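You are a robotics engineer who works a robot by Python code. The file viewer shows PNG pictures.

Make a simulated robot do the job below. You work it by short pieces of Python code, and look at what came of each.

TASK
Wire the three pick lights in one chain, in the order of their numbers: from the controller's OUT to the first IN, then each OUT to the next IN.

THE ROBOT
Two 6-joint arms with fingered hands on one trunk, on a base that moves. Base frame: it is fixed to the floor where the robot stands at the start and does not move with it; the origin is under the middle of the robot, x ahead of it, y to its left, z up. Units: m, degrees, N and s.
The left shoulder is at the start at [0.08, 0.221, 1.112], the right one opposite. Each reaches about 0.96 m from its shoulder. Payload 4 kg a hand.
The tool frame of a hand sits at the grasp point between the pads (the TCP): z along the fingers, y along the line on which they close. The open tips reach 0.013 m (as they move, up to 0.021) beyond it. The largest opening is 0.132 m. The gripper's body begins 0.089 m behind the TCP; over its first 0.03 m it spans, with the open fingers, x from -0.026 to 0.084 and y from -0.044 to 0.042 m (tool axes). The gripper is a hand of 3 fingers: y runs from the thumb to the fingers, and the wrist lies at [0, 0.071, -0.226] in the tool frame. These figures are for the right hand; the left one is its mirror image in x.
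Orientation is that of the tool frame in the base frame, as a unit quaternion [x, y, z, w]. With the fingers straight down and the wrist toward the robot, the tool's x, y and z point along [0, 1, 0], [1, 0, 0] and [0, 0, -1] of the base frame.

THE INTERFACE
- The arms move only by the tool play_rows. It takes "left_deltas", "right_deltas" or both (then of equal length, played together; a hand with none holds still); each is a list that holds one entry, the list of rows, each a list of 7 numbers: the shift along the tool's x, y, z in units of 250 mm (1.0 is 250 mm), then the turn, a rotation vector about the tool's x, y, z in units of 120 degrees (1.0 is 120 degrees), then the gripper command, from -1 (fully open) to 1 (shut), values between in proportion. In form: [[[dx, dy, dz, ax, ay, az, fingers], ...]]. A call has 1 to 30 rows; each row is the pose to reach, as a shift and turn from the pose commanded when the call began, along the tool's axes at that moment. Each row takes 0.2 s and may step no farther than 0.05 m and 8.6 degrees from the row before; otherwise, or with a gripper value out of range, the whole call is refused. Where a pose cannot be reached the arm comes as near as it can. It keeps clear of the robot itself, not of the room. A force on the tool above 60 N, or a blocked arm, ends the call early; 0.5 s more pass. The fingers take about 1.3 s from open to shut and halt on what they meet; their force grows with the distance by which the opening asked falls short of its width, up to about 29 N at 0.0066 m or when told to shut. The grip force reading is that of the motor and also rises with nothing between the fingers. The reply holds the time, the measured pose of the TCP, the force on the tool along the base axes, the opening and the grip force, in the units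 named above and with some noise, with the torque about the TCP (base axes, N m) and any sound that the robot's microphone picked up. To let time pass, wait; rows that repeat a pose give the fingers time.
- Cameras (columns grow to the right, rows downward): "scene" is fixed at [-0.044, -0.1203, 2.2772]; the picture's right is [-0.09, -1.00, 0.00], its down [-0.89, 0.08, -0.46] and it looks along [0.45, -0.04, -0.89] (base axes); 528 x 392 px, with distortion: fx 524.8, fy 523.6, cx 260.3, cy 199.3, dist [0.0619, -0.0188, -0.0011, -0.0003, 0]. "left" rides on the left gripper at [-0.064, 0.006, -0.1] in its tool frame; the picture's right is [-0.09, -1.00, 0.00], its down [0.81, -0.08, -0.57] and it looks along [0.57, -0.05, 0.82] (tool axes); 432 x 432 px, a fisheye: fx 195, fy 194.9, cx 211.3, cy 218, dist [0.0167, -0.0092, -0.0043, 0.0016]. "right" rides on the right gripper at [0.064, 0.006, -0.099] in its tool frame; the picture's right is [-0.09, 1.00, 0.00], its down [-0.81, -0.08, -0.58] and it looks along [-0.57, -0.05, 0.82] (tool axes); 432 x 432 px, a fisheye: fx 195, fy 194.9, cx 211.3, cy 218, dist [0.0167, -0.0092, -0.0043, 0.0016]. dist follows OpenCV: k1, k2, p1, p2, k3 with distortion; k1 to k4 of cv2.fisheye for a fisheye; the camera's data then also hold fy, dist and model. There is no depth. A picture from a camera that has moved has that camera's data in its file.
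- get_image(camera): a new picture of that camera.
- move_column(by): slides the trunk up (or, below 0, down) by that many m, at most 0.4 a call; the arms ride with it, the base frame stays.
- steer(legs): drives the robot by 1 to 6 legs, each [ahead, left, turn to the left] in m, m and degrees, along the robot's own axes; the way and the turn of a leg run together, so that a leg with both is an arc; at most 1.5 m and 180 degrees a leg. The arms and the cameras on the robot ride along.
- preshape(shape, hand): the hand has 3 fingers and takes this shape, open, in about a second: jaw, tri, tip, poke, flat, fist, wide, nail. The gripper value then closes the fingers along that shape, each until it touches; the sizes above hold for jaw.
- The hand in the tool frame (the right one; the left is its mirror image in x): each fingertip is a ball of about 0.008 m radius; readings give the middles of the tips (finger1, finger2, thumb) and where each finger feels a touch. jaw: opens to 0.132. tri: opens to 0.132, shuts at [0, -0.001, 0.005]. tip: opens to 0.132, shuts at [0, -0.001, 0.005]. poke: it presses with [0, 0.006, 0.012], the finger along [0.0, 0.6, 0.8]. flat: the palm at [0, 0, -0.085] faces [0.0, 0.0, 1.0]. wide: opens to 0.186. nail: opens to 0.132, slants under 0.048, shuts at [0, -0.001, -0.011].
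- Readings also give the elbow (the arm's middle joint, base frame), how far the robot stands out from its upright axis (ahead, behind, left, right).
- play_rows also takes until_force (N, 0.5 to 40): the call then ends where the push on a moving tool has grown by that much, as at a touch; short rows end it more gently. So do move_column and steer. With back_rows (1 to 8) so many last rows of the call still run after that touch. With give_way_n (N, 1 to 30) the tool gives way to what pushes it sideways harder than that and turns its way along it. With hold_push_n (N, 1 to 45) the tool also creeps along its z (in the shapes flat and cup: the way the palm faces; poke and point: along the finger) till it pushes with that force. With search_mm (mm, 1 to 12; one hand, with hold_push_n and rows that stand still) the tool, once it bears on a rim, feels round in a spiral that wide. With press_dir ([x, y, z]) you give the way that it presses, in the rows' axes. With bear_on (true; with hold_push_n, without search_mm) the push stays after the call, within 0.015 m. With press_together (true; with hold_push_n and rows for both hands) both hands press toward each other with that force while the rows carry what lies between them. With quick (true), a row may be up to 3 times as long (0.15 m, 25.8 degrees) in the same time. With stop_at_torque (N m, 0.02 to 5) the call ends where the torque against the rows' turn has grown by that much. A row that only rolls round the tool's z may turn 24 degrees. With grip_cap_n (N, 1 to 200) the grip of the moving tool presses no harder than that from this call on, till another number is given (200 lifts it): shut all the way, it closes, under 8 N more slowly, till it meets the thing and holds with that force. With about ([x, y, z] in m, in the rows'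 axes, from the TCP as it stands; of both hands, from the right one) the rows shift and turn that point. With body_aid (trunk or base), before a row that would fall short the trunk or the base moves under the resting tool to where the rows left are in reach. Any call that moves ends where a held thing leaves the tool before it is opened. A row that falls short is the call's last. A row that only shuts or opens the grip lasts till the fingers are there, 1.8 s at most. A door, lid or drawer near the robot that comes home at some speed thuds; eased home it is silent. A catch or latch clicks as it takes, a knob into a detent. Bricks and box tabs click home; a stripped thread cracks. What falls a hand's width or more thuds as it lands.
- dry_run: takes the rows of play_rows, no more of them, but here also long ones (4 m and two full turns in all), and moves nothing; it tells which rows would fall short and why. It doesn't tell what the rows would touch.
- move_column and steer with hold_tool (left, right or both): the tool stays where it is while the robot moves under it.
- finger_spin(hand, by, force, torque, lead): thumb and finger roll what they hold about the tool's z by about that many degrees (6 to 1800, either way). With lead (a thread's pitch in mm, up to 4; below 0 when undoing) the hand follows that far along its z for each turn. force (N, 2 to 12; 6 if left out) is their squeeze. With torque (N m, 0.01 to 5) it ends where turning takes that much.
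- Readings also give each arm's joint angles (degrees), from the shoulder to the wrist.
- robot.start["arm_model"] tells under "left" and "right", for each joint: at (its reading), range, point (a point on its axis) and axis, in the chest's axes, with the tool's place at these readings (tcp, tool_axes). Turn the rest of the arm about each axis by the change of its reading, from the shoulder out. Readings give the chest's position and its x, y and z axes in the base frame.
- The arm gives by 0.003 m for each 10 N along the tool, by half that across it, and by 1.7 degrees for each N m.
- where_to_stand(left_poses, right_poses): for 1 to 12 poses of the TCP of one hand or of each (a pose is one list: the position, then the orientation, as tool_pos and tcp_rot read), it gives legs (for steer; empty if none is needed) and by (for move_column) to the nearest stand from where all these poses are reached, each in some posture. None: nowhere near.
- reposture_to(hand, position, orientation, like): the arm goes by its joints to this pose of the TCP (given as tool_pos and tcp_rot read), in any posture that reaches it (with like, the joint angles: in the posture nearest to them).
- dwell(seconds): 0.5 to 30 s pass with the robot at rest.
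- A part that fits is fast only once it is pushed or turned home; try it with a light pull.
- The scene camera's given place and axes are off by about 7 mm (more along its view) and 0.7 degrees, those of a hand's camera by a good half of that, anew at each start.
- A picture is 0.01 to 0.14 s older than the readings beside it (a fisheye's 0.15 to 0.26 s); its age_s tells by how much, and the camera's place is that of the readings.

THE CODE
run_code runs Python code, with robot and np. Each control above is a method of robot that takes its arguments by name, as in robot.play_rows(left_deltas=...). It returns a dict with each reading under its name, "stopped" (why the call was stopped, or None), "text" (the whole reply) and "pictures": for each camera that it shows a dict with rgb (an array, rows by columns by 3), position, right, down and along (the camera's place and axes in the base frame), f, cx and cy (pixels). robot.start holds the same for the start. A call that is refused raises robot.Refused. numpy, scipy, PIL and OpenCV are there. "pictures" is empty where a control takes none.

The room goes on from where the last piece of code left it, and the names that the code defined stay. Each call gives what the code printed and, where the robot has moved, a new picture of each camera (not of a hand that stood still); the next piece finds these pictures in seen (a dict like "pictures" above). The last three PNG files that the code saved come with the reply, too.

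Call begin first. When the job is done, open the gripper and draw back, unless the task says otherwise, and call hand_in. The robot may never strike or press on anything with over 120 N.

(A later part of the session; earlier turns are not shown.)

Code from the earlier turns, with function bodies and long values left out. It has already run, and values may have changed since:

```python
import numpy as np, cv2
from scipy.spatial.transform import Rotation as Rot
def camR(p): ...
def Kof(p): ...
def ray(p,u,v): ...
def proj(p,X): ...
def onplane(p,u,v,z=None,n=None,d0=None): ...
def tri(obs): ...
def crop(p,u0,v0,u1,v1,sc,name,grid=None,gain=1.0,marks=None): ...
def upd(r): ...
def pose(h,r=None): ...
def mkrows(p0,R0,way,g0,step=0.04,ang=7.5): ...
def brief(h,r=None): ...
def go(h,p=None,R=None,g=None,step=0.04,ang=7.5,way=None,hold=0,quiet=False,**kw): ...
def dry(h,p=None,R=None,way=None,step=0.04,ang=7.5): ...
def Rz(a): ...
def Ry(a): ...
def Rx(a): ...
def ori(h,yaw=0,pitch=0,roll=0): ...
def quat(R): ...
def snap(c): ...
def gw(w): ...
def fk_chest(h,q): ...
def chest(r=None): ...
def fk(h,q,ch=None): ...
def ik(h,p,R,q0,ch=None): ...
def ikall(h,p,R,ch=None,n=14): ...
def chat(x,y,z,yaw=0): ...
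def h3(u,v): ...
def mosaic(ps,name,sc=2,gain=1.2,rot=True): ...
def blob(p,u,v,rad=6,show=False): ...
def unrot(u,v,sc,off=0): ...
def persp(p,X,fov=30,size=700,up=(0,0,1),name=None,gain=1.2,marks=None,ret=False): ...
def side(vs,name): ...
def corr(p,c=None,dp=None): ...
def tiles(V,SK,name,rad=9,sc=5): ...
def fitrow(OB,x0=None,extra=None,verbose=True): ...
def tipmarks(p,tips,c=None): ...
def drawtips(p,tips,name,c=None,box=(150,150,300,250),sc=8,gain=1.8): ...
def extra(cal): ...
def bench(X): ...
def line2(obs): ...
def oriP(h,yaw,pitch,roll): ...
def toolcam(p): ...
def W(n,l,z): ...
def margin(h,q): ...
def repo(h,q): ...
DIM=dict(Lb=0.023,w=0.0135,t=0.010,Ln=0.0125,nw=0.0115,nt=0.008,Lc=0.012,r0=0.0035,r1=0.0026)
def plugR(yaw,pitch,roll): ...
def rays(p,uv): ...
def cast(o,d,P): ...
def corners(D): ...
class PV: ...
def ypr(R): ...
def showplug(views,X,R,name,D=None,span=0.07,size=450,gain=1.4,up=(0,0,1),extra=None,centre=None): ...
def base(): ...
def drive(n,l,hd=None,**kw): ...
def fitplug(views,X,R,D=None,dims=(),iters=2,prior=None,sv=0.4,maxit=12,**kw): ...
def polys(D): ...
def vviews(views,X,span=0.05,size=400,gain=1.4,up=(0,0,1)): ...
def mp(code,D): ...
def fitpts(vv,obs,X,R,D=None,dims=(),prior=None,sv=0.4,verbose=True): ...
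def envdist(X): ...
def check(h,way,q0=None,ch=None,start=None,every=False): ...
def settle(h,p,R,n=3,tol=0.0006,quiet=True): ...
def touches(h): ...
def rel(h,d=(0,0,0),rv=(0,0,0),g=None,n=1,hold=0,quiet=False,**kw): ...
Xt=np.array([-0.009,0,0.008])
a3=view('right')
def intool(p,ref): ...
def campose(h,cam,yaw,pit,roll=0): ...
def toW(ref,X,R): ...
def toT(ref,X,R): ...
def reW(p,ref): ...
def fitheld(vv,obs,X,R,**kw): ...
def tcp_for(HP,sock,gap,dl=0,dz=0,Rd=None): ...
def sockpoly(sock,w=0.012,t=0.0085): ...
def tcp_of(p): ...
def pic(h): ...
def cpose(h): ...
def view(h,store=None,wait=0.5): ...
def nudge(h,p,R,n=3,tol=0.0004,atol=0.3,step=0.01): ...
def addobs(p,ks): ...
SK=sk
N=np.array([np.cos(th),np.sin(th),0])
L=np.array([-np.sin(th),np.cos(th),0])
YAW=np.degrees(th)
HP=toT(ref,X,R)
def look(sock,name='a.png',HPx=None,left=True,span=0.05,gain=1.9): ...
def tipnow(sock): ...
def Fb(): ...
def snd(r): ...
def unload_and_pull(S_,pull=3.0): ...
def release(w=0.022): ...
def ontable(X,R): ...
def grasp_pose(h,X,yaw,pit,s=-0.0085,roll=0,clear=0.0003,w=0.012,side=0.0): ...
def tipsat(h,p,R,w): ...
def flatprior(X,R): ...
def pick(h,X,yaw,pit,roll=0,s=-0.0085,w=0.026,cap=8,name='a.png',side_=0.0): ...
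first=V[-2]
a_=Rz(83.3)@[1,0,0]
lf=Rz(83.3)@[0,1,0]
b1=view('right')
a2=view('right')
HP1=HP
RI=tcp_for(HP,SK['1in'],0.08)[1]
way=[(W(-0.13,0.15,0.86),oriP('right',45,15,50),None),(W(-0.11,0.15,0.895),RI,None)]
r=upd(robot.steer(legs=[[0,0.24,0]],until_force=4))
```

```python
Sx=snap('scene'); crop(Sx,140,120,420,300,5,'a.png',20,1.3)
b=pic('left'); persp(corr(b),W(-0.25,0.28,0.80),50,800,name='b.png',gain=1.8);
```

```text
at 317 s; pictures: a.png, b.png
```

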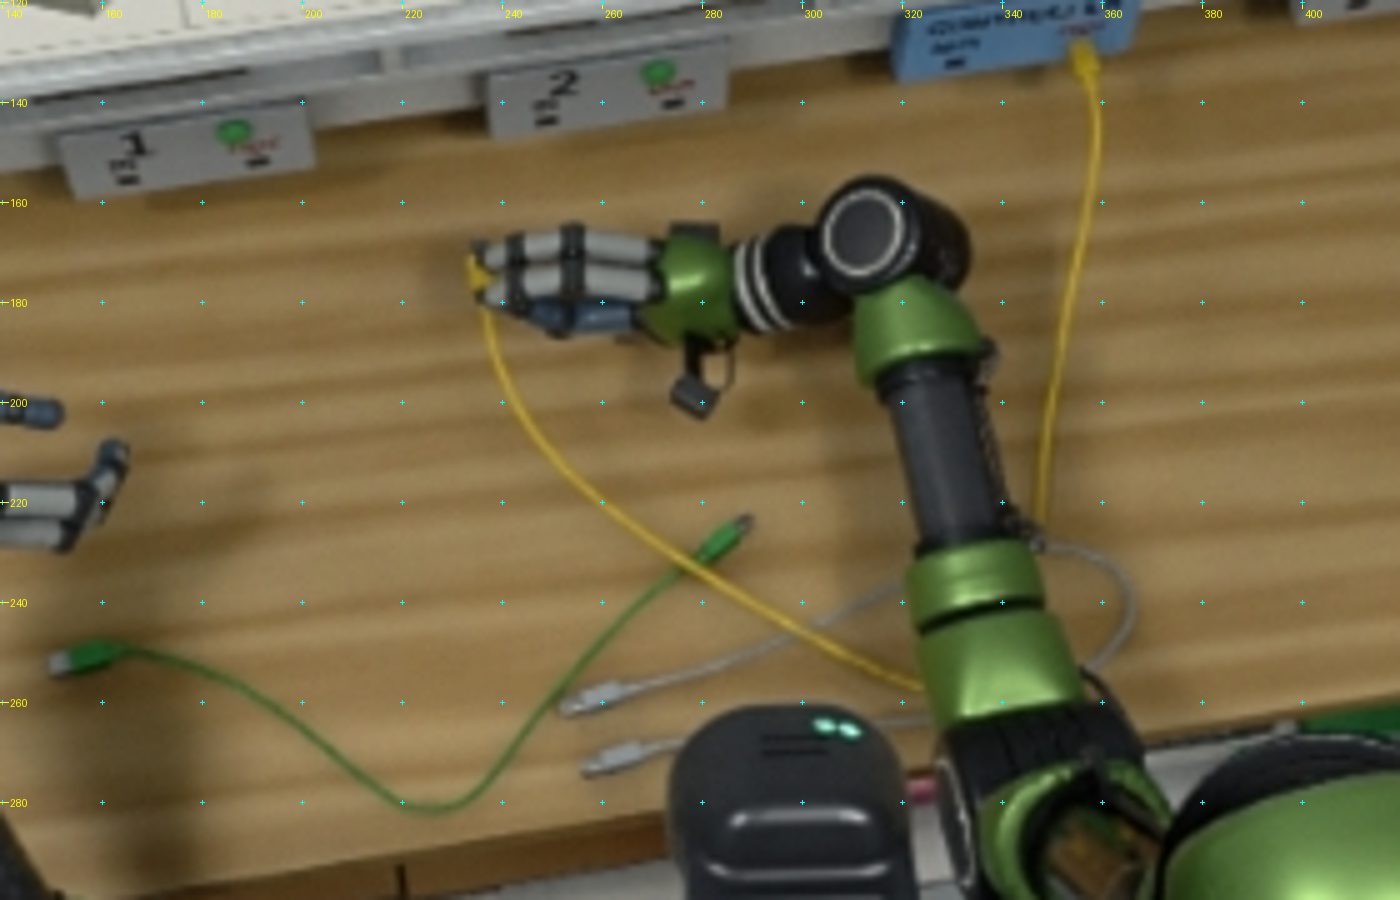

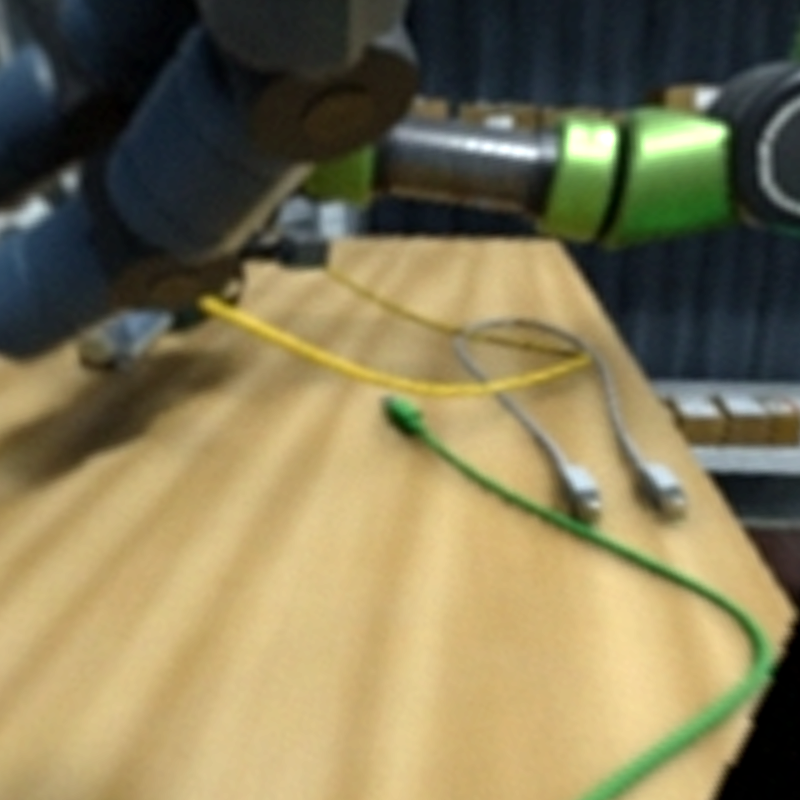

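```python
r=upd(robot.steer(legs=[[0,0.22,0]],until_force=4)); print(r['stopped'],bench(base()[0]),base()[1]); brief('right'); touches('right')
S_=SK['1in']
p_,R_=tcp_for(HP,S_,0.075); check('right',[(p_,R_,None),(tcp_for(HP,S_,-0.0125)[0],R_,None)])
go('right',p_,R_)
pc=p_+0.009*N+0.009*L
hd=Rz(-60)@[1,0,0]
p1,R1=campose('left',pc-0.135*hd+[0,0,0.05],-60,50); p1=p1+0.03*L+[0,0,0.03]
p2,R2=campose('left',pc-0.075*hd+[0,0,0.118],-60,48)
check('left',[(p1,R1,None),(p1-0.01*L+[0,0,0.03],R1,None),(p2,R2,None)])
```

```text
None [-0.7685  0.5812  0.    ] 5.8
right t 321.4 pos [0.7124, 0.0987, 0.8948] q [0.0, 0.668, 0.743, 0.042] F [0.8, 0.3, 0.1] T [-0.01, -0.01, 0.04] w 0.0064 gf 18.4 J [-0.2, 23.8, 0.0, 74.2, 54.9, -84.8, -80.8] stopped: None
{'right_gripper_width': 0.0064, 'right_finger_force': 18.4, 'right_fingertips': [[0.0126, 0.0102, 0.005], [-0.0122, 0.0116, 0.0059], [0.0003, -0.0113, 0.0036]], 'right_touch': [[0.0109, 0.0051, 0.0071], [-0.0108, 0.007, 0.0049], [-0.0002, -0.0032, 0.0037]]} {}
rows 4 end q [  1.  46.  35.  58. -76. -96.] margin 30.494 @0; ikerr -0.000 @3; jump -15.665 @3; wrist 0.058 face@3; elbow 0.173 table@0; fore 0.143 table@0; tcp 0.022 face@3; cam 0.072 table@0;
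right t 322.2 pos [0.7214, 0.0905, 0.8925] q [-0.001, 0.665, 0.746, 0.041] F [0.1, -0.2, -0.1] T [-0.02, -0.02, 0.0] w 0.0064 gf 17.5 J [0.8, 25.1, 0.0, 71.4, 55.7, -84.7, -82.6] stopped: None
rows 9 end q [ -14.   28.  103.    3.  -72. -122.] margin 22.910 @0; ikerr -0.000 @7; jump -5.612 @0; wrist 0.098 ledge@8; elbow 0.181 table@7; fore 0.198 ledge@8; tcp 0.077 face@8; cam 0.111 face@8;
at 322 s; pictures: scene, right, left
```

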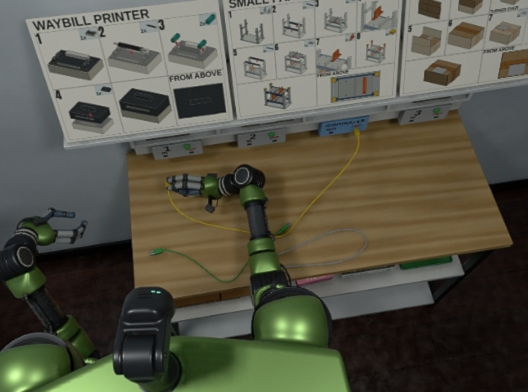

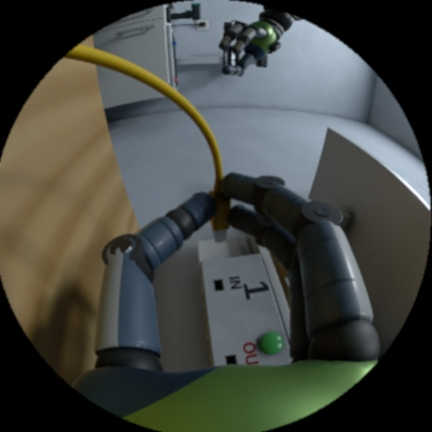

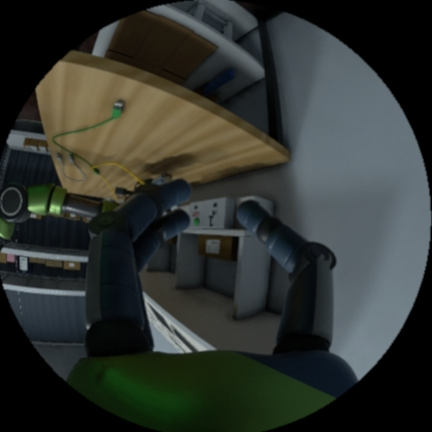

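```python
def heldviews(name='a.png',gain=2.0):
    pr,_=pose('right'); pc=pr+0.009*N+0.009*L
    hd=Rz(-60)@[1,0,0]
    p1,R1=campose('left',pc-0.135*hd+[0,0,0.05],-60,50); p1=p1+0.03*L+[0,0,0.03]
    p2,R2=campose('left',pc-0.075*hd+[0,0,0.118],-60,48)
    check('left',[(p1,R1,None),(p1-0.01*L+[0,0,0.03],R1,None),(p2,R2,None)])
    go('left',p1,R1,quiet=True); b3=view('left')
    go('left',way=[(p1-0.01*L+[0,0,0.03],R1,None),(p2,R2,None)],quiet=True); b4=view('left'); a5=pic('right'); ref=a5['tcp']
    Xw,Rw=toW(ref,*HP1); vs=[corr(a5),corr(b3),corr(b4)]
    showplug(vs,Xw,Rw,name,span=0.06,size=520,gain=gain)
    return ref,vs,vviews(vs,Xw,0.06,520),Xw,Rw
ref,vs,vv,Xw,Rw=heldviews()
```

```text
rows 9 end q [ -14.   28.  102.    3.  -72. -122.] margin 22.911 @0; ikerr -0.000 @7; jump -5.622 @0; wrist 0.097 ledge@8; elbow 0.181 table@7; fore 0.198 ledge@8; tcp 0.077 face@8; cam 0.110 face@8;
at 326 s; pictures: scene, left, a.png
```

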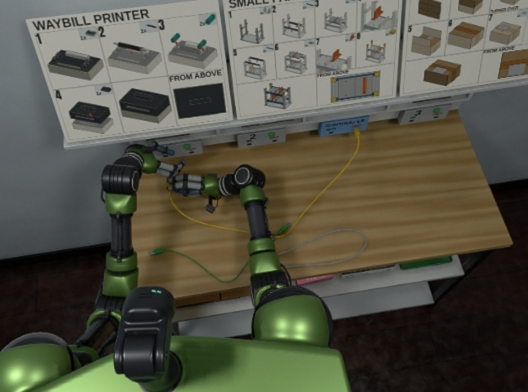

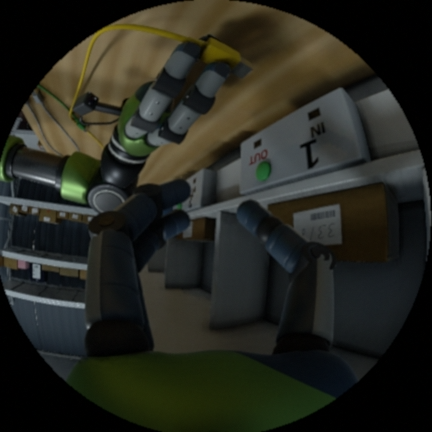

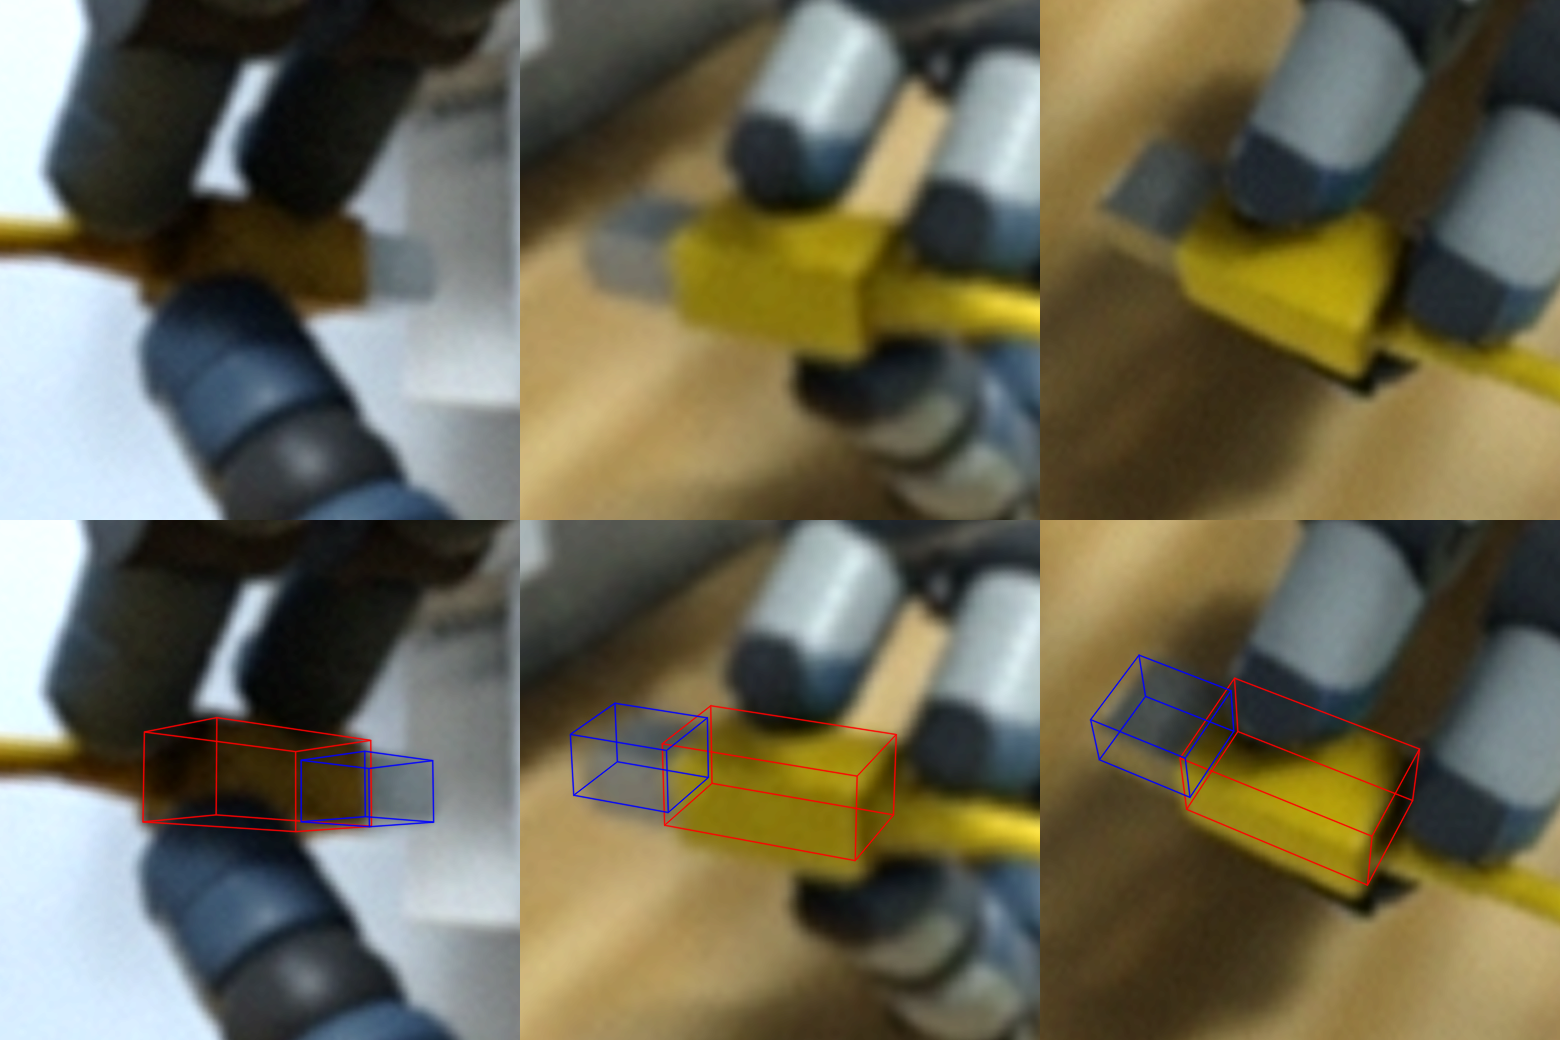

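```python
obs=[{'bf-+':(364,219),'bf--':(367,302),'br-+':(215,196),'br+-':(140,297),'nf-+':(425,240),'nf--':(427,300)},
{'bf++':(152,240),'br++':(342,268),'br+-':(337,362),'bf+-':(157,325),'br-+':(380,220),'bf-+':(190,198)},
{'bf++':(140,250),'br++':(326,330),'br-+':(362,225),'br+-':(320,378),'bf+-':(143,290),'nf++':(66,207),'nf-+':(122,140),'nr++':(138,243)}]
X,R=fitheld(vv,obs,Xw,Rw); HP=toT(ref,X,R); print(HP)
pin,Rin=tcp_for(HP,S_,-0.0125)
print('slant',np.degrees(np.arcsin(Rin[:,2]@N)))
Bt=S_-0.070*L+[0,0,0.038]
for nm,t in {'tip':[-.012,.012,.005],'dip':[-.012,.027,-.013],'pip':[-.012,.040,-.0455],'mid':[-.012,.036,-.068],'mcp':[-.012,.033,-.09],'palm':[-.026,.03,-.1]}.items():
    d=pin+Rin@t-Bt; print(nm,np.round([d@N*1e3,d@L*1e3,d[2]*1e3],1))
```

```text
X [0.732  0.0999 0.8926] ypr [  2.7  -1.3 178. ] {} rms mm 0.55 sd mm [0.6 0.7 0.7] sd deg [1.2 0.6 0.7] dv [ 0.4 -0.8  0.8  0.7 -0.2 -0.3]
own-camera shift mm [ 0.384  -0.8085]
(array([-0.0088,  0.0002,  0.0104]), array([[-0.9911,  0.1114, -0.0734],
       [-0.0894, -0.1464,  0.9852],
       [ 0.099 ,  0.9829,  0.1551]]))
slant 5.681247752012215
tip [-10.2  62.6 -27. ]
dip [-13.3  42.7 -15. ]
pip [-17.7   8.9  -7.2]
mid [-19.6 -12.7 -14.7]
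mcp [-21.5 -33.9 -21. ]
palm [ -8.3 -44.8 -24.5]
at 326 s; pictures: none, as the robot has not moved
```

```python
def blend(HPa,HPb,wb,slant=None):
    R=(Rot.from_matrix(HPa[1])*Rot.from_rotvec(wb*Rot.from_matrix(HPa[1].T@HPb[1]).as_rotvec())).as_matrix()
    if slant is not None:
        cur=np.degrees(np.arcsin(R[2,0])); R=R@Rz(slant-cur)
    return HPa[0],R
HP=blend(HP,HP1,0.3,8.3); print(np.degrees(np.arcsin(HP[1][2,0])))
rel('left',[0,0,0.008],quiet=True)
p_,R_=tcp_for(HP,S_,0.010); go('right',p_-0.004*N,R_,step=0.015,ang=3,hold=1)
d,_=tipnow(S_); print(d)
rel('right',(-9-d[0])*1e-3*N-d[1]*1e-3*L*0.8+[0,0,-d[2]*0.8e-3],hold=2,quiet=True)
vs=look(S_)
```

```text
8.280051030022998
right t 328.5 pos [0.783, 0.0959, 0.8896] q [-0.004, 0.655, 0.754, 0.048] F [-0.4, 0.0, -0.5] T [0.0, 0.02, -0.02] w 0.0064 gf 18.3 J [0.9, 37.1, 0.0, 50.5, 58.1, -79.1, -90.9] stopped: None
[-13.2622  -1.2335  -1.1721]
tip - socket (n,l,z) mm [-9.5  0.9 -0.7] ypr [  5.    0.1 179.9] F [0.3, 0.8, 0.1]
at 331 s; pictures: scene, right, left, a.png
```

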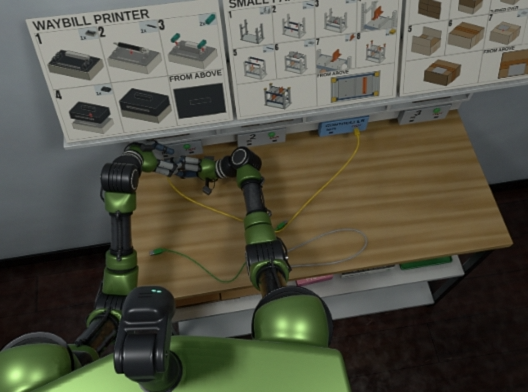

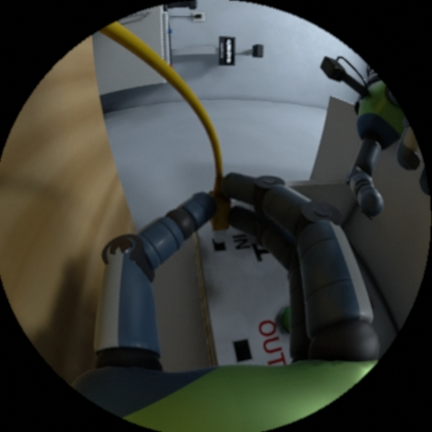

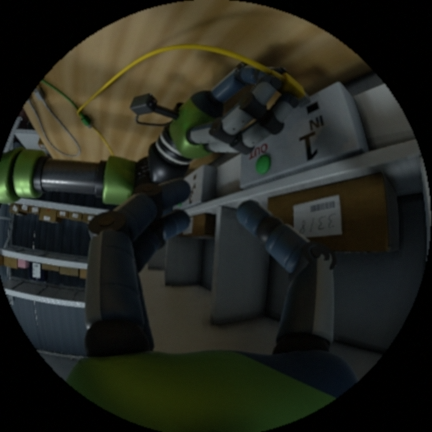

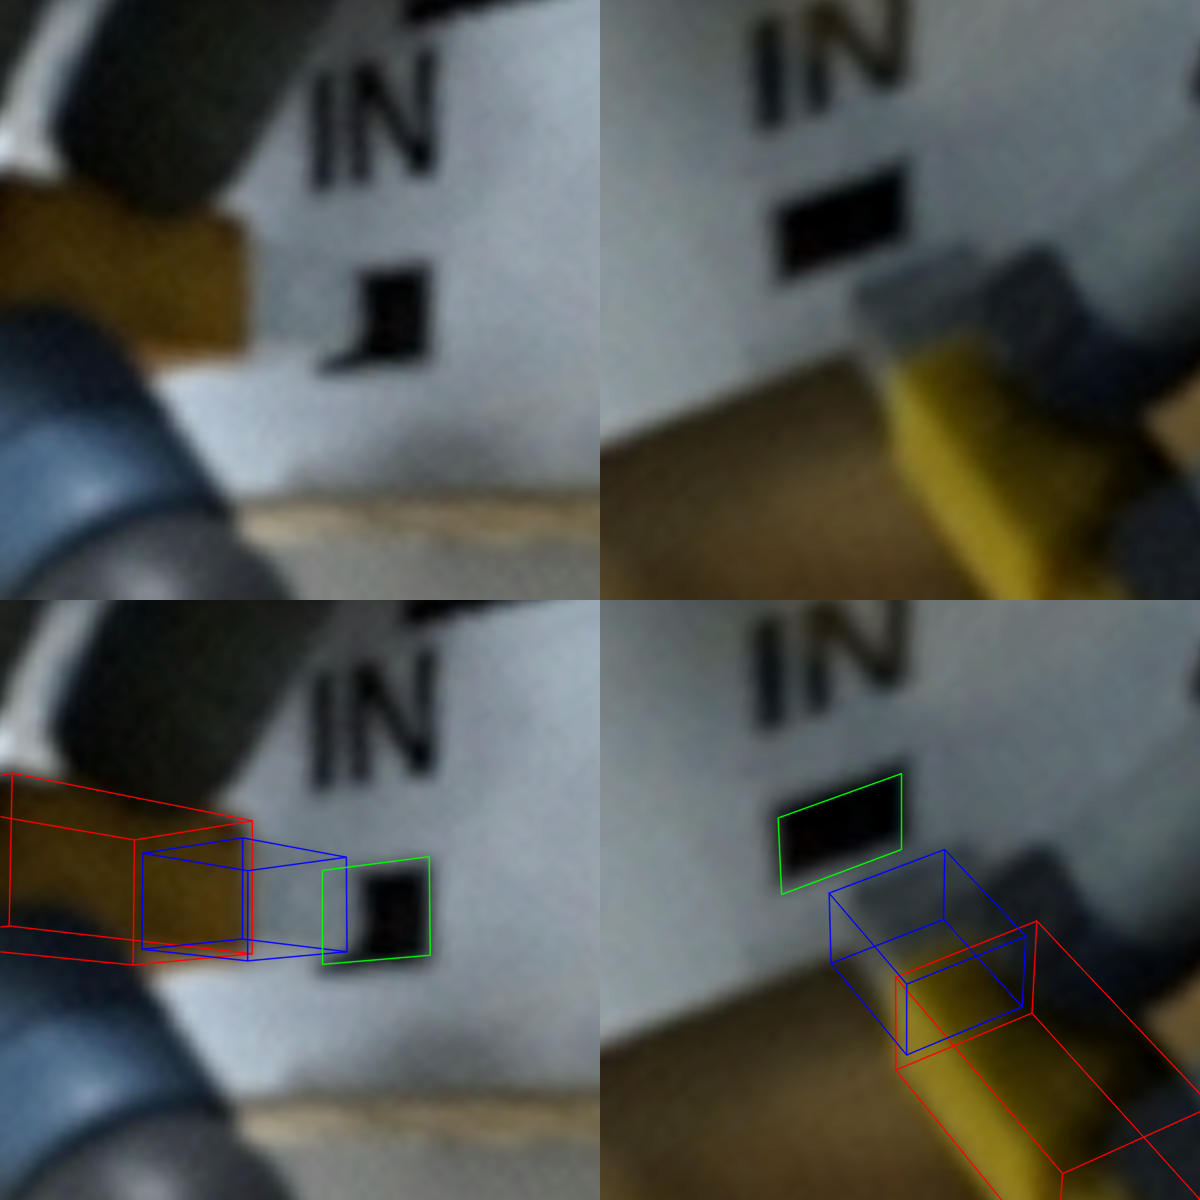

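```python
rel('right',0.006*N+0.0006*L+[0,0,-0.0004],n=3,hold=2,quiet=True,until_force=3); print(tipnow(S_),Fb())
for i in range(4):
    r=rel('right',0.002*N,n=2,hold=3,quiet=True,until_force=5); print(tipnow(S_),Fb(),r['stopped']); snd(r)
    if r['stopped'] or Fb()[0]<-5: break
vs=look(S_)
```

```text
(array([-3.3129,  1.3248,  0.7646]), array([  5.1,   0.1, 179.9])) [ 0.7 -0.5  0.3]
(array([-0.6659,  0.7133, -0.6356]), array([  5.1,   0.1, 179.8])) [ 0.3 -0.9 -0.5] None
(array([0.1176, 1.5568, 0.0097]), array([  5.2,   0.1, 179.8])) [-0.  -0.5  0.4] None
(array([3.1246, 2.3183, 0.7849]), array([  5.1,   0.1, 179.9])) [-2.1 -0.7 -0.5] None
(array([4.1504, 1.8371, 0.8774]), array([  5.3,   0.2, 179.9])) [-5.7 -0.7  1. ] None
tip - socket (n,l,z) mm [4.3 1.8 0.9] ypr [  5.2   0.2 179.9] F [-4.2, -0.5, 1.9]
at 337 s; pictures: scene, right, a.png
```

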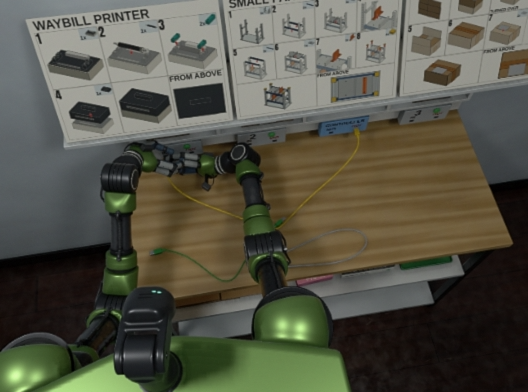

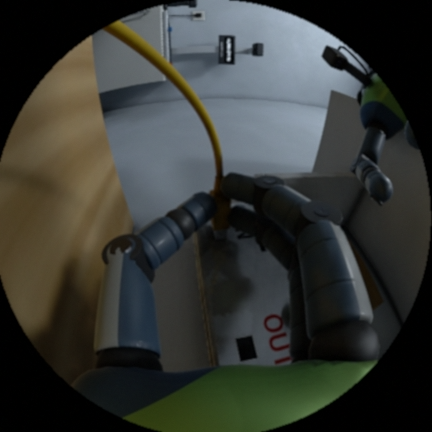

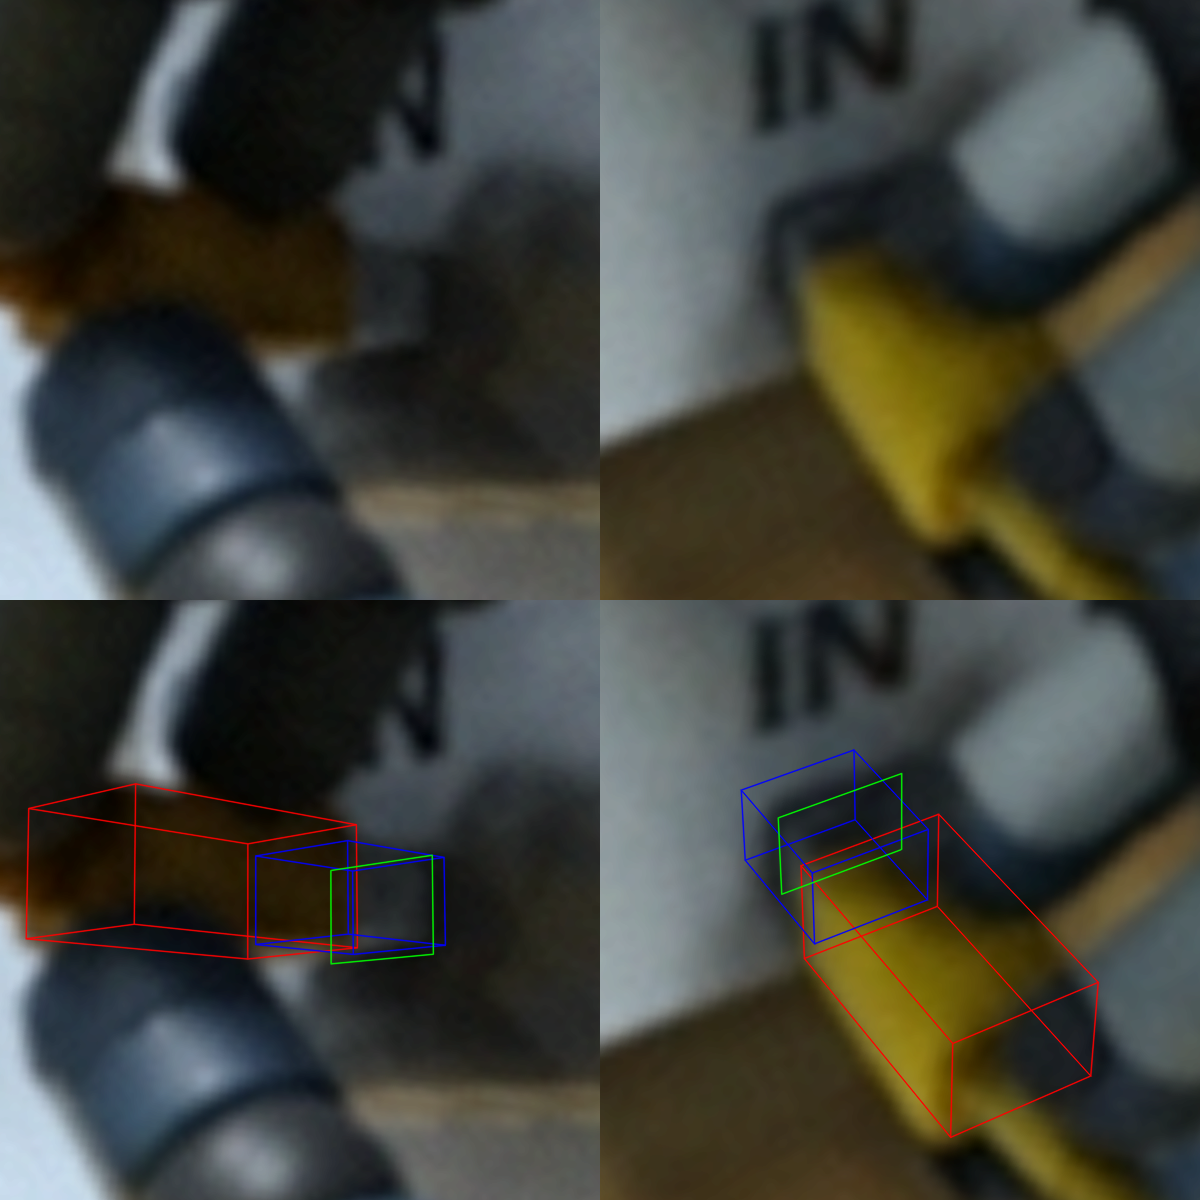

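```python
def pushhome(S_,fmax=17,n=12):
    snapped=False
    for i in range(n):
        r=rel('right',0.0015*N,n=2,hold=3,quiet=True,until_force=8); d=tipnow(S_)[0]; print(np.round(d,1),Fb(),r['right_ft_torque'],r['right_finger_force'],r['stopped']); snd(r)
        if snapped: break
        if 'snap' in r['text'] or 'click' in r['text']: snapped=True
        if r['stopped'] or Fb()[0]<-fmax: break
    return snapped
print(pushhome(S_)); vs=look(S_); touches('right')
```

```text
[5.  1.7 0.4] [-5.8  0.7  0.3] [-0.02, -0.02, 0.1] 17.6 None
[5.3 1.7 0.2] [-7.2  0.6  0.9] [0.03, -0.02, 0.09] 17.8 None
[7.5 1.9 0.2] [-7.  -0.9  2.1] [0.05, -0.02, 0.05] 18.0 None
[ 6.7  2.3 -0.4] [-9.5 -1.1  0.4] [0.08, -0.07, 0.08] 18.1 None
[ 7.9  2.5 -1.2] [-11.2  -2.1   1.6] [0.04, -0.06, 0.12] 17.4 None
[ 8.3  1.5 -0.8] [-13.9  -3.2   0.9] [0.06, -0.09, 0.11] 17.9 None
[ 9.7  1.7 -1. ] [-16.7  -1.    1. ] [0.04, -0.1, 0.13] 17.4 None
[10.6  2.  -1.8] [-18.1  -1.9   1.2] [0.1, -0.09, 0.17] 18.0 None
False
tip - socket (n,l,z) mm [10.6  2.  -1.8] ypr [  5.8   0.2 179.9] F [-18.2, -3.4, 1.7]
{'right_gripper_width': 0.0065, 'right_finger_force': 17.9, 'right_fingertips': [[0.0122, 0.0088, 0.0047], [-0.0116, 0.0127, 0.0064], [0.0003, -0.0113, 0.0036]], 'right_touch': [[0.0105, 0.0051, 0.0071], [-0.0107, 0.0069, 0.0048], [-0.0002, -0.0034, 0.0035]]} {}
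at 350 s; pictures: scene, right, a.png
```

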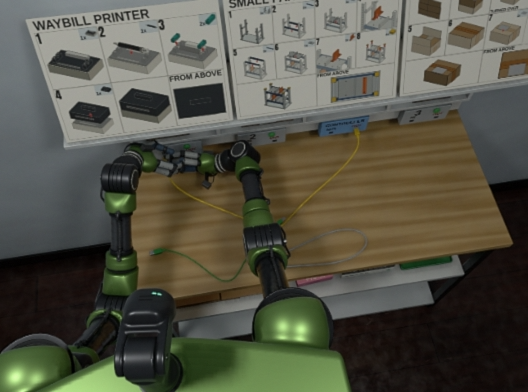

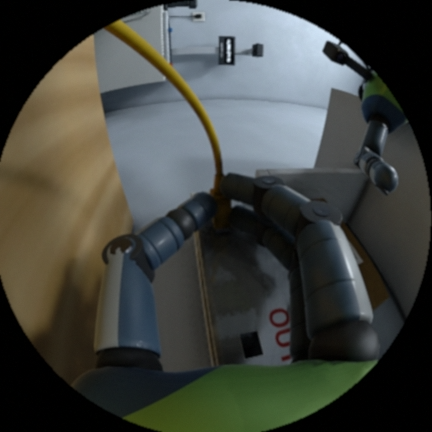

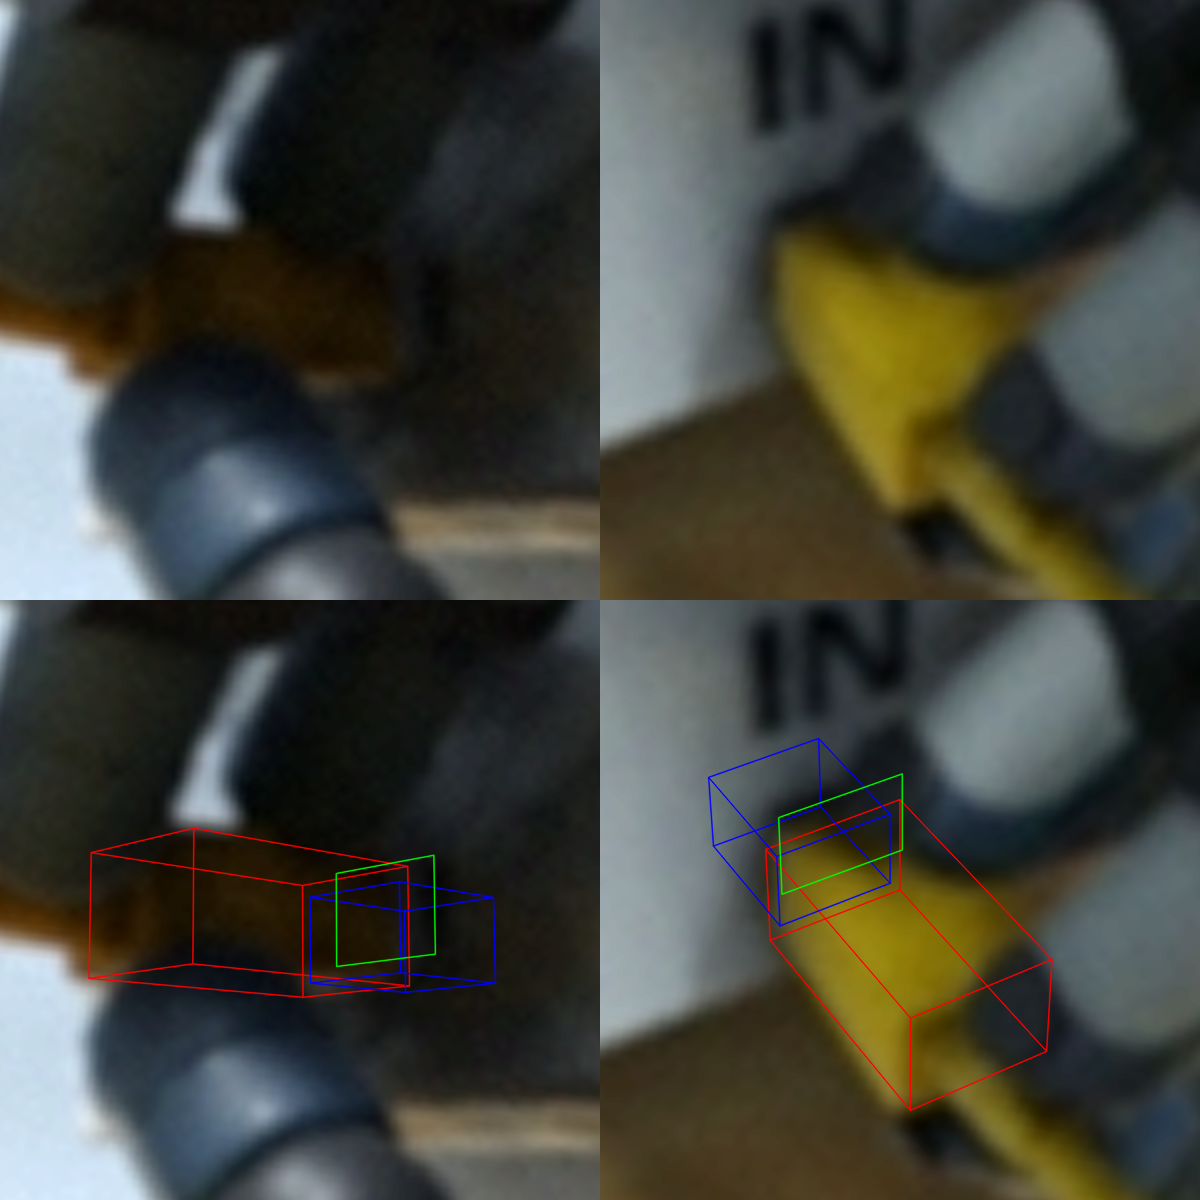

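```python
r=rel('right',-0.0009*L+[0,0,0.0012],hold=3,quiet=True); print(tipnow(S_)[0],Fb(),r['right_ft_torque']); snd(r)
sn='snap' in r['text']
if not sn: print(pushhome(S_,fmax=23,n=4))
vs=look(S_); touches('right')
```

```text
[10.5365  1.3578 -0.5475] [-16.3  -1.3   0.6] [0.07, -0.04, 0.16]
[13.   1.5  0.1] [-14.5  -4.7   0.3] [0.05, -0.04, 0.14] 17.9 None
[15.1  2.4 -1.1] [-16.9  -3.2  -0.8] [0.03, -0.01, 0.14] 17.8 None
   >> heard: snap
[15.4  2.3 -1.2] [-21.3  -3.5   0.1] [0.03, -0.03, 0.16] 17.9 None
True
tip - socket (n,l,z) mm [14.8  1.   0. ] ypr [  5.8   0.1 179.9] F [-19.6, -5.6, 0.7]
{'right_gripper_width': 0.0069, 'right_finger_force': 18.0, 'right_fingertips': [[0.0122, 0.0088, 0.0047], [-0.0114, 0.0128, 0.006], [0.0003, -0.0113, 0.0036]], 'right_touch': [[0.0106, 0.0055, 0.0074], [-0.0118, 0.0073, 0.0054], [-0.0002, -0.0038, 0.004]]} {}
at 355 s; pictures: scene, right, a.png
```

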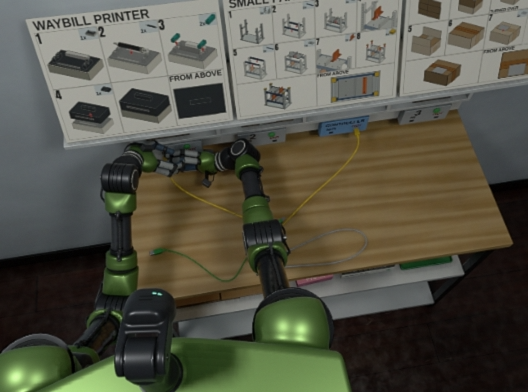

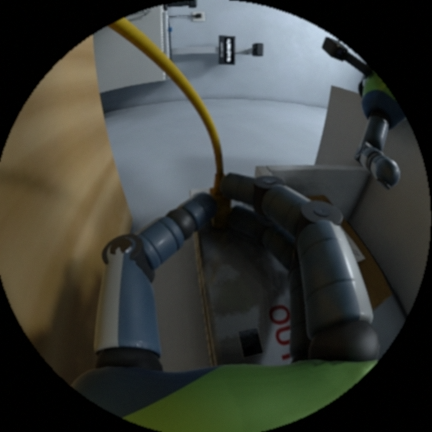

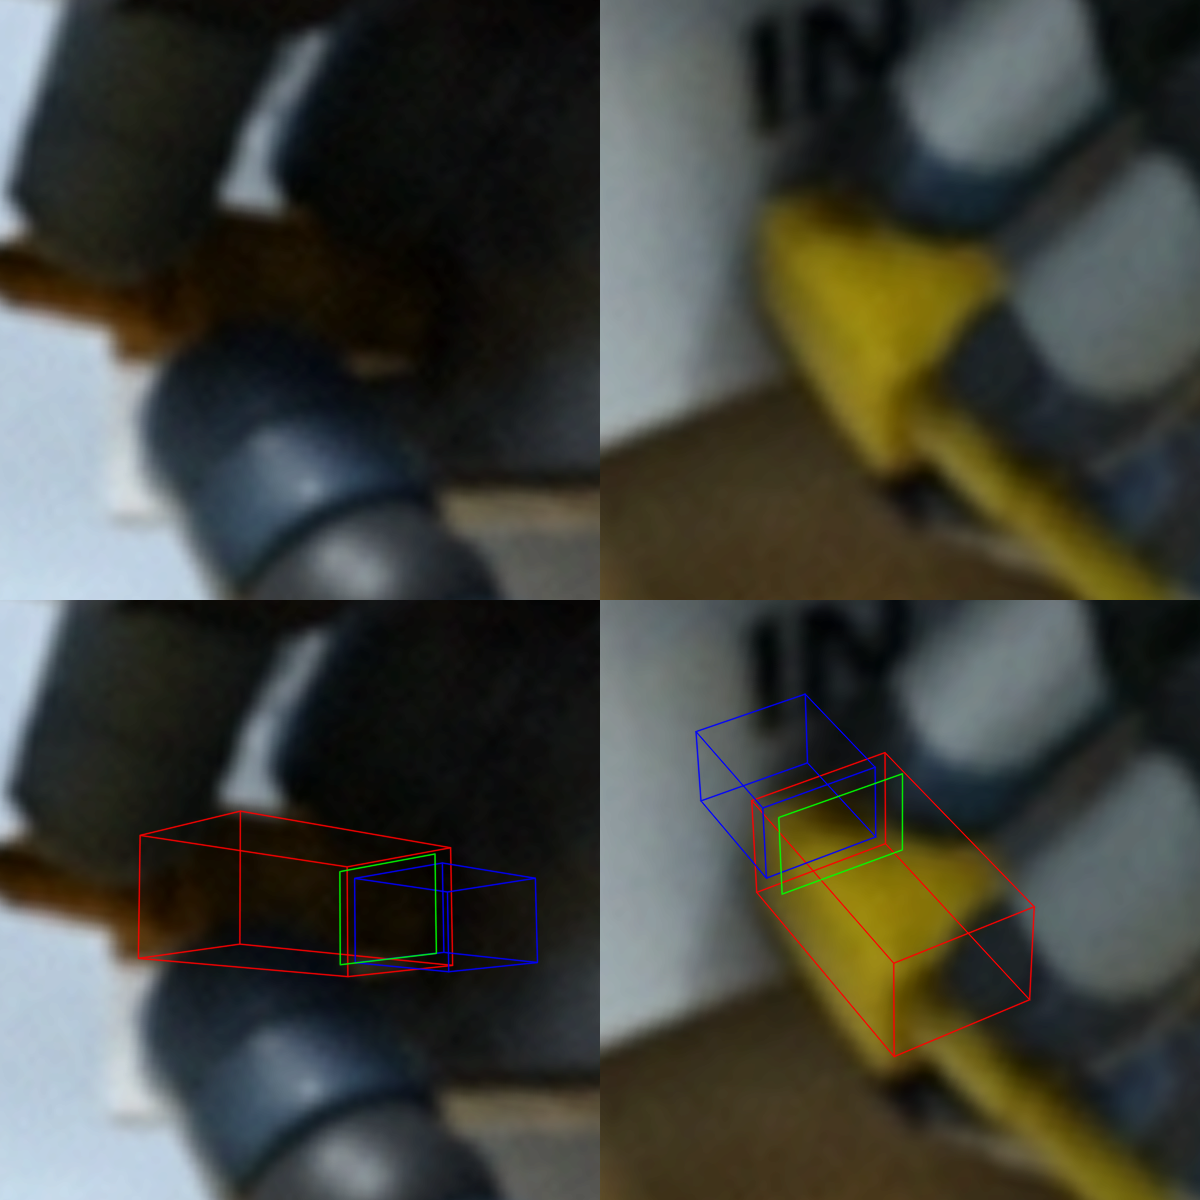

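```python
def release(w=0.021):
    for i in range(4):
        if Fb()[0]<-1.0: break
        rel('right',0.001*N,hold=2,quiet=True)
    print(Fb())
    r=rel('right',g=gw(w),hold=2); snd(r); touches('right')
    r=rel('right',-0.006*N-0.003*L,hold=1,until_force=4,quiet=True); print(Fb(),r['stopped'])
    r=rel('right',-0.012*N-0.032*L,n=4,until_force=4,quiet=True); print(Fb(),r['stopped']); snd(r)
def seated(S_,name='a.png'):
    a=view('right'); b=pic('left')
    showplug([corr(a),corr(b)],S_-N*DIM['Lb']/2,plugR(YAW,0,0),name,span=0.07,size=500,gain=1.9)
unload_and_pull(S_); release(); seated(S_)
```

```text
unloaded [14.6996  1.5221 -0.8448] [-6.2 -1.8 -1.7]
pull [14.4041  1.4245 -0.8179] [-3.1 -2.8 -1. ]
pull [13.2094  0.5737  0.8029] [ 0.4 -0.8 -1.5]
pull [12.9183  0.5035  0.9071] [ 4.  -0.1 -2.1]
rest [14.7638  0.9436  1.2292] [-2.8 -1.4 -5.7]
[-2.8 -1.4 -5.7]
right t 362.2 pos [0.8091, 0.0994, 0.8935] q [-0.004, 0.656, 0.753, 0.046] F [0.8, -0.8, -0.2] T [0.01, 0.0, 0.03] w 0.0208 gf 0.0 J [0.7, 44.7, 0.0, 36.9, 59.2, -76.1, -96.1] stopped: None
{'right_gripper_width': 0.0208, 'right_finger_force': 0.0, 'right_fingertips': [[0.012, 0.0189, 0.0053], [-0.0123, 0.0187, 0.0067], [-0.0006, -0.0194, 0.0033]]} {}
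[-0.5  0.5 -0.3] None
[-0.7  0.2  0.1] None
at 366 s; pictures: scene, right, a.png
```

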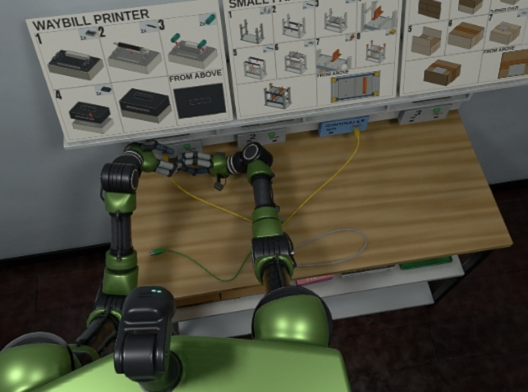

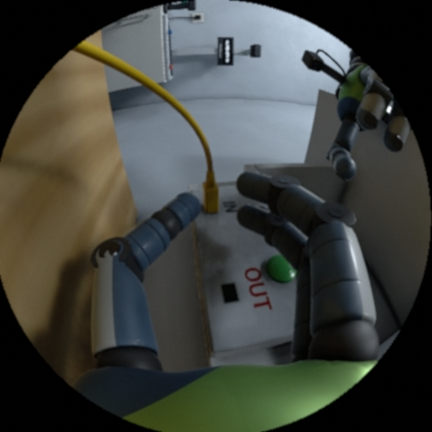

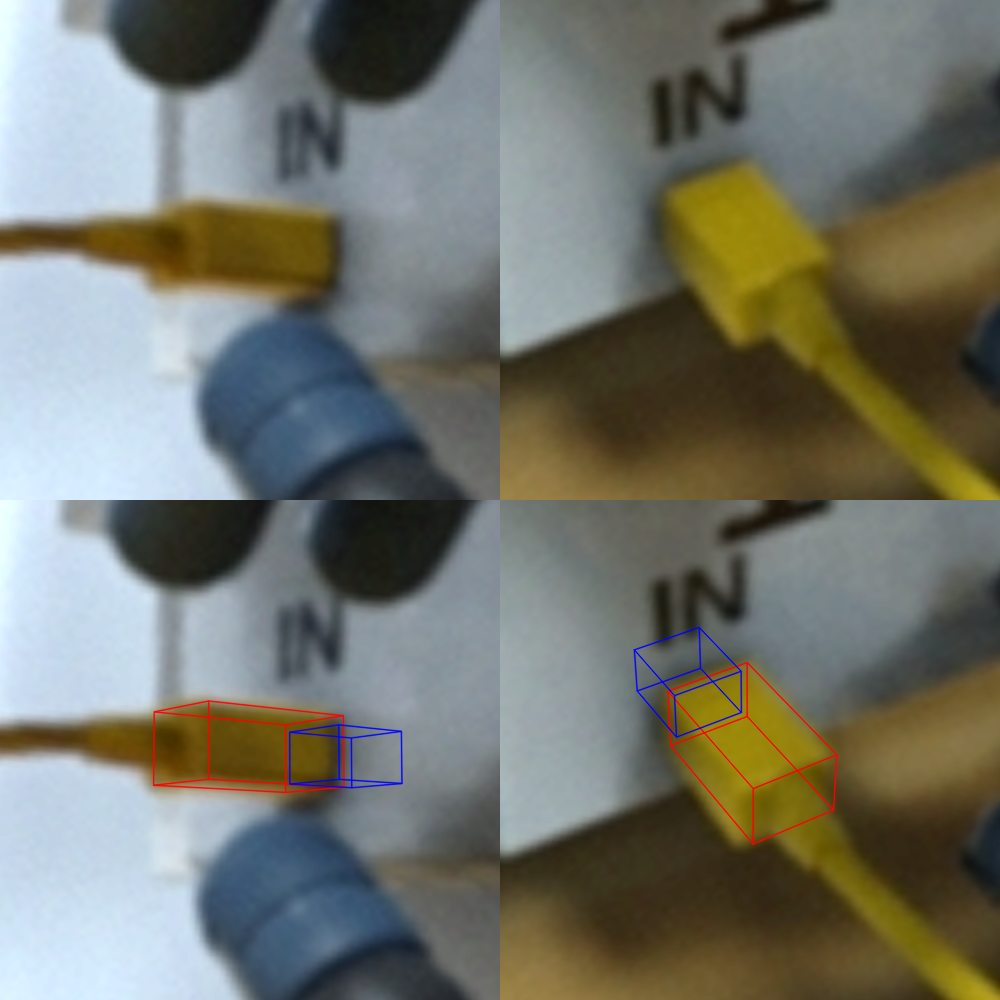

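```python
way=[(W(-0.06,0.50,0.94),None,None),(W(-0.13,0.42,0.96),oriP('right',15,30,65),None)]
check('right',way); go('right',way=way)
way=[(W(-0.16,0.66,0.98),None,None),(W(-0.24,0.66,0.885),oriP('left',-55,45,0),None)]
check('left',way); go('left',way=way); b1=view('left')
way=[(W(-0.275,0.635,0.845),oriP('left',-75,48,0),None)]
check('left',way); go('left',way=way); b2=view('left')
g1=W(-0.272,0.667,0.788)
side(vviews([corr(b1),corr(b2)],g1,0.08,600,1.8),'a.png')
```

```text
rows 7 end q [  14.   23.  103.   29. -110.  -74.] margin 5.349 @6; ikerr -0.000 @4; jump -11.444 @2; wrist 0.085 face@0; elbow 0.173 table@6; fore 0.172 table@0; tcp 0.048 face@0; cam 0.093 table@0;
right t 367.7 pos [0.7136, -0.0829, 0.958] q [0.035, 0.825, 0.544, 0.15] F [0.4, 0.1, 0.1] T [-0.01, 0.01, 0.04] w 0.0207 gf 0.1 J [13.7, 22.8, 0.0, 104.4, 29.0, -109.8, -73.8] stopped: None
rows 8 end q [  -8.   -5.  129.    3.  -67. -125.] margin 18.377 @7; ikerr -0.000 @7; jump -4.983 @5; wrist 0.117 ledge@0; elbow 0.180 table@0; fore 0.211 table@7; tcp 0.098 face@0; cam 0.109 table@7;
left t 369.9 pos [0.5837, 0.1483, 0.8854] q [0.819, -0.427, 0.34, 0.177] F [0.7, -0.7, -0.7] T [-0.02, 0.02, 0.01] w 0.03 gf 0.1 J [-8.3, -4.6, 0.0, 129.1, 2.5, -67.2, -125.3] stopped: None
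rows 3 end q [  -4.   -7.  122.   28.  -63. -149.] margin 20.089 @0; ikerr -0.000 @2; jump -8.630 @0; wrist 0.223 table@2; elbow 0.300 table@0; fore 0.186 table@2; tcp 0.064 table@2; cam 0.064 table@2;
left t 371.7 pos [0.5531, 0.1181, 0.8446] q [0.723, -0.558, 0.325, 0.246] F [0.1, 0.3, 0.3] T [-0.01, 0.02, 0.01] w 0.03 gf 0.1 J [-3.9, -7.0, 0.0, 122.5, 27.7, -62.1, -149.4] stopped: None
at 372 s; pictures: scene, right, left, a.png
```

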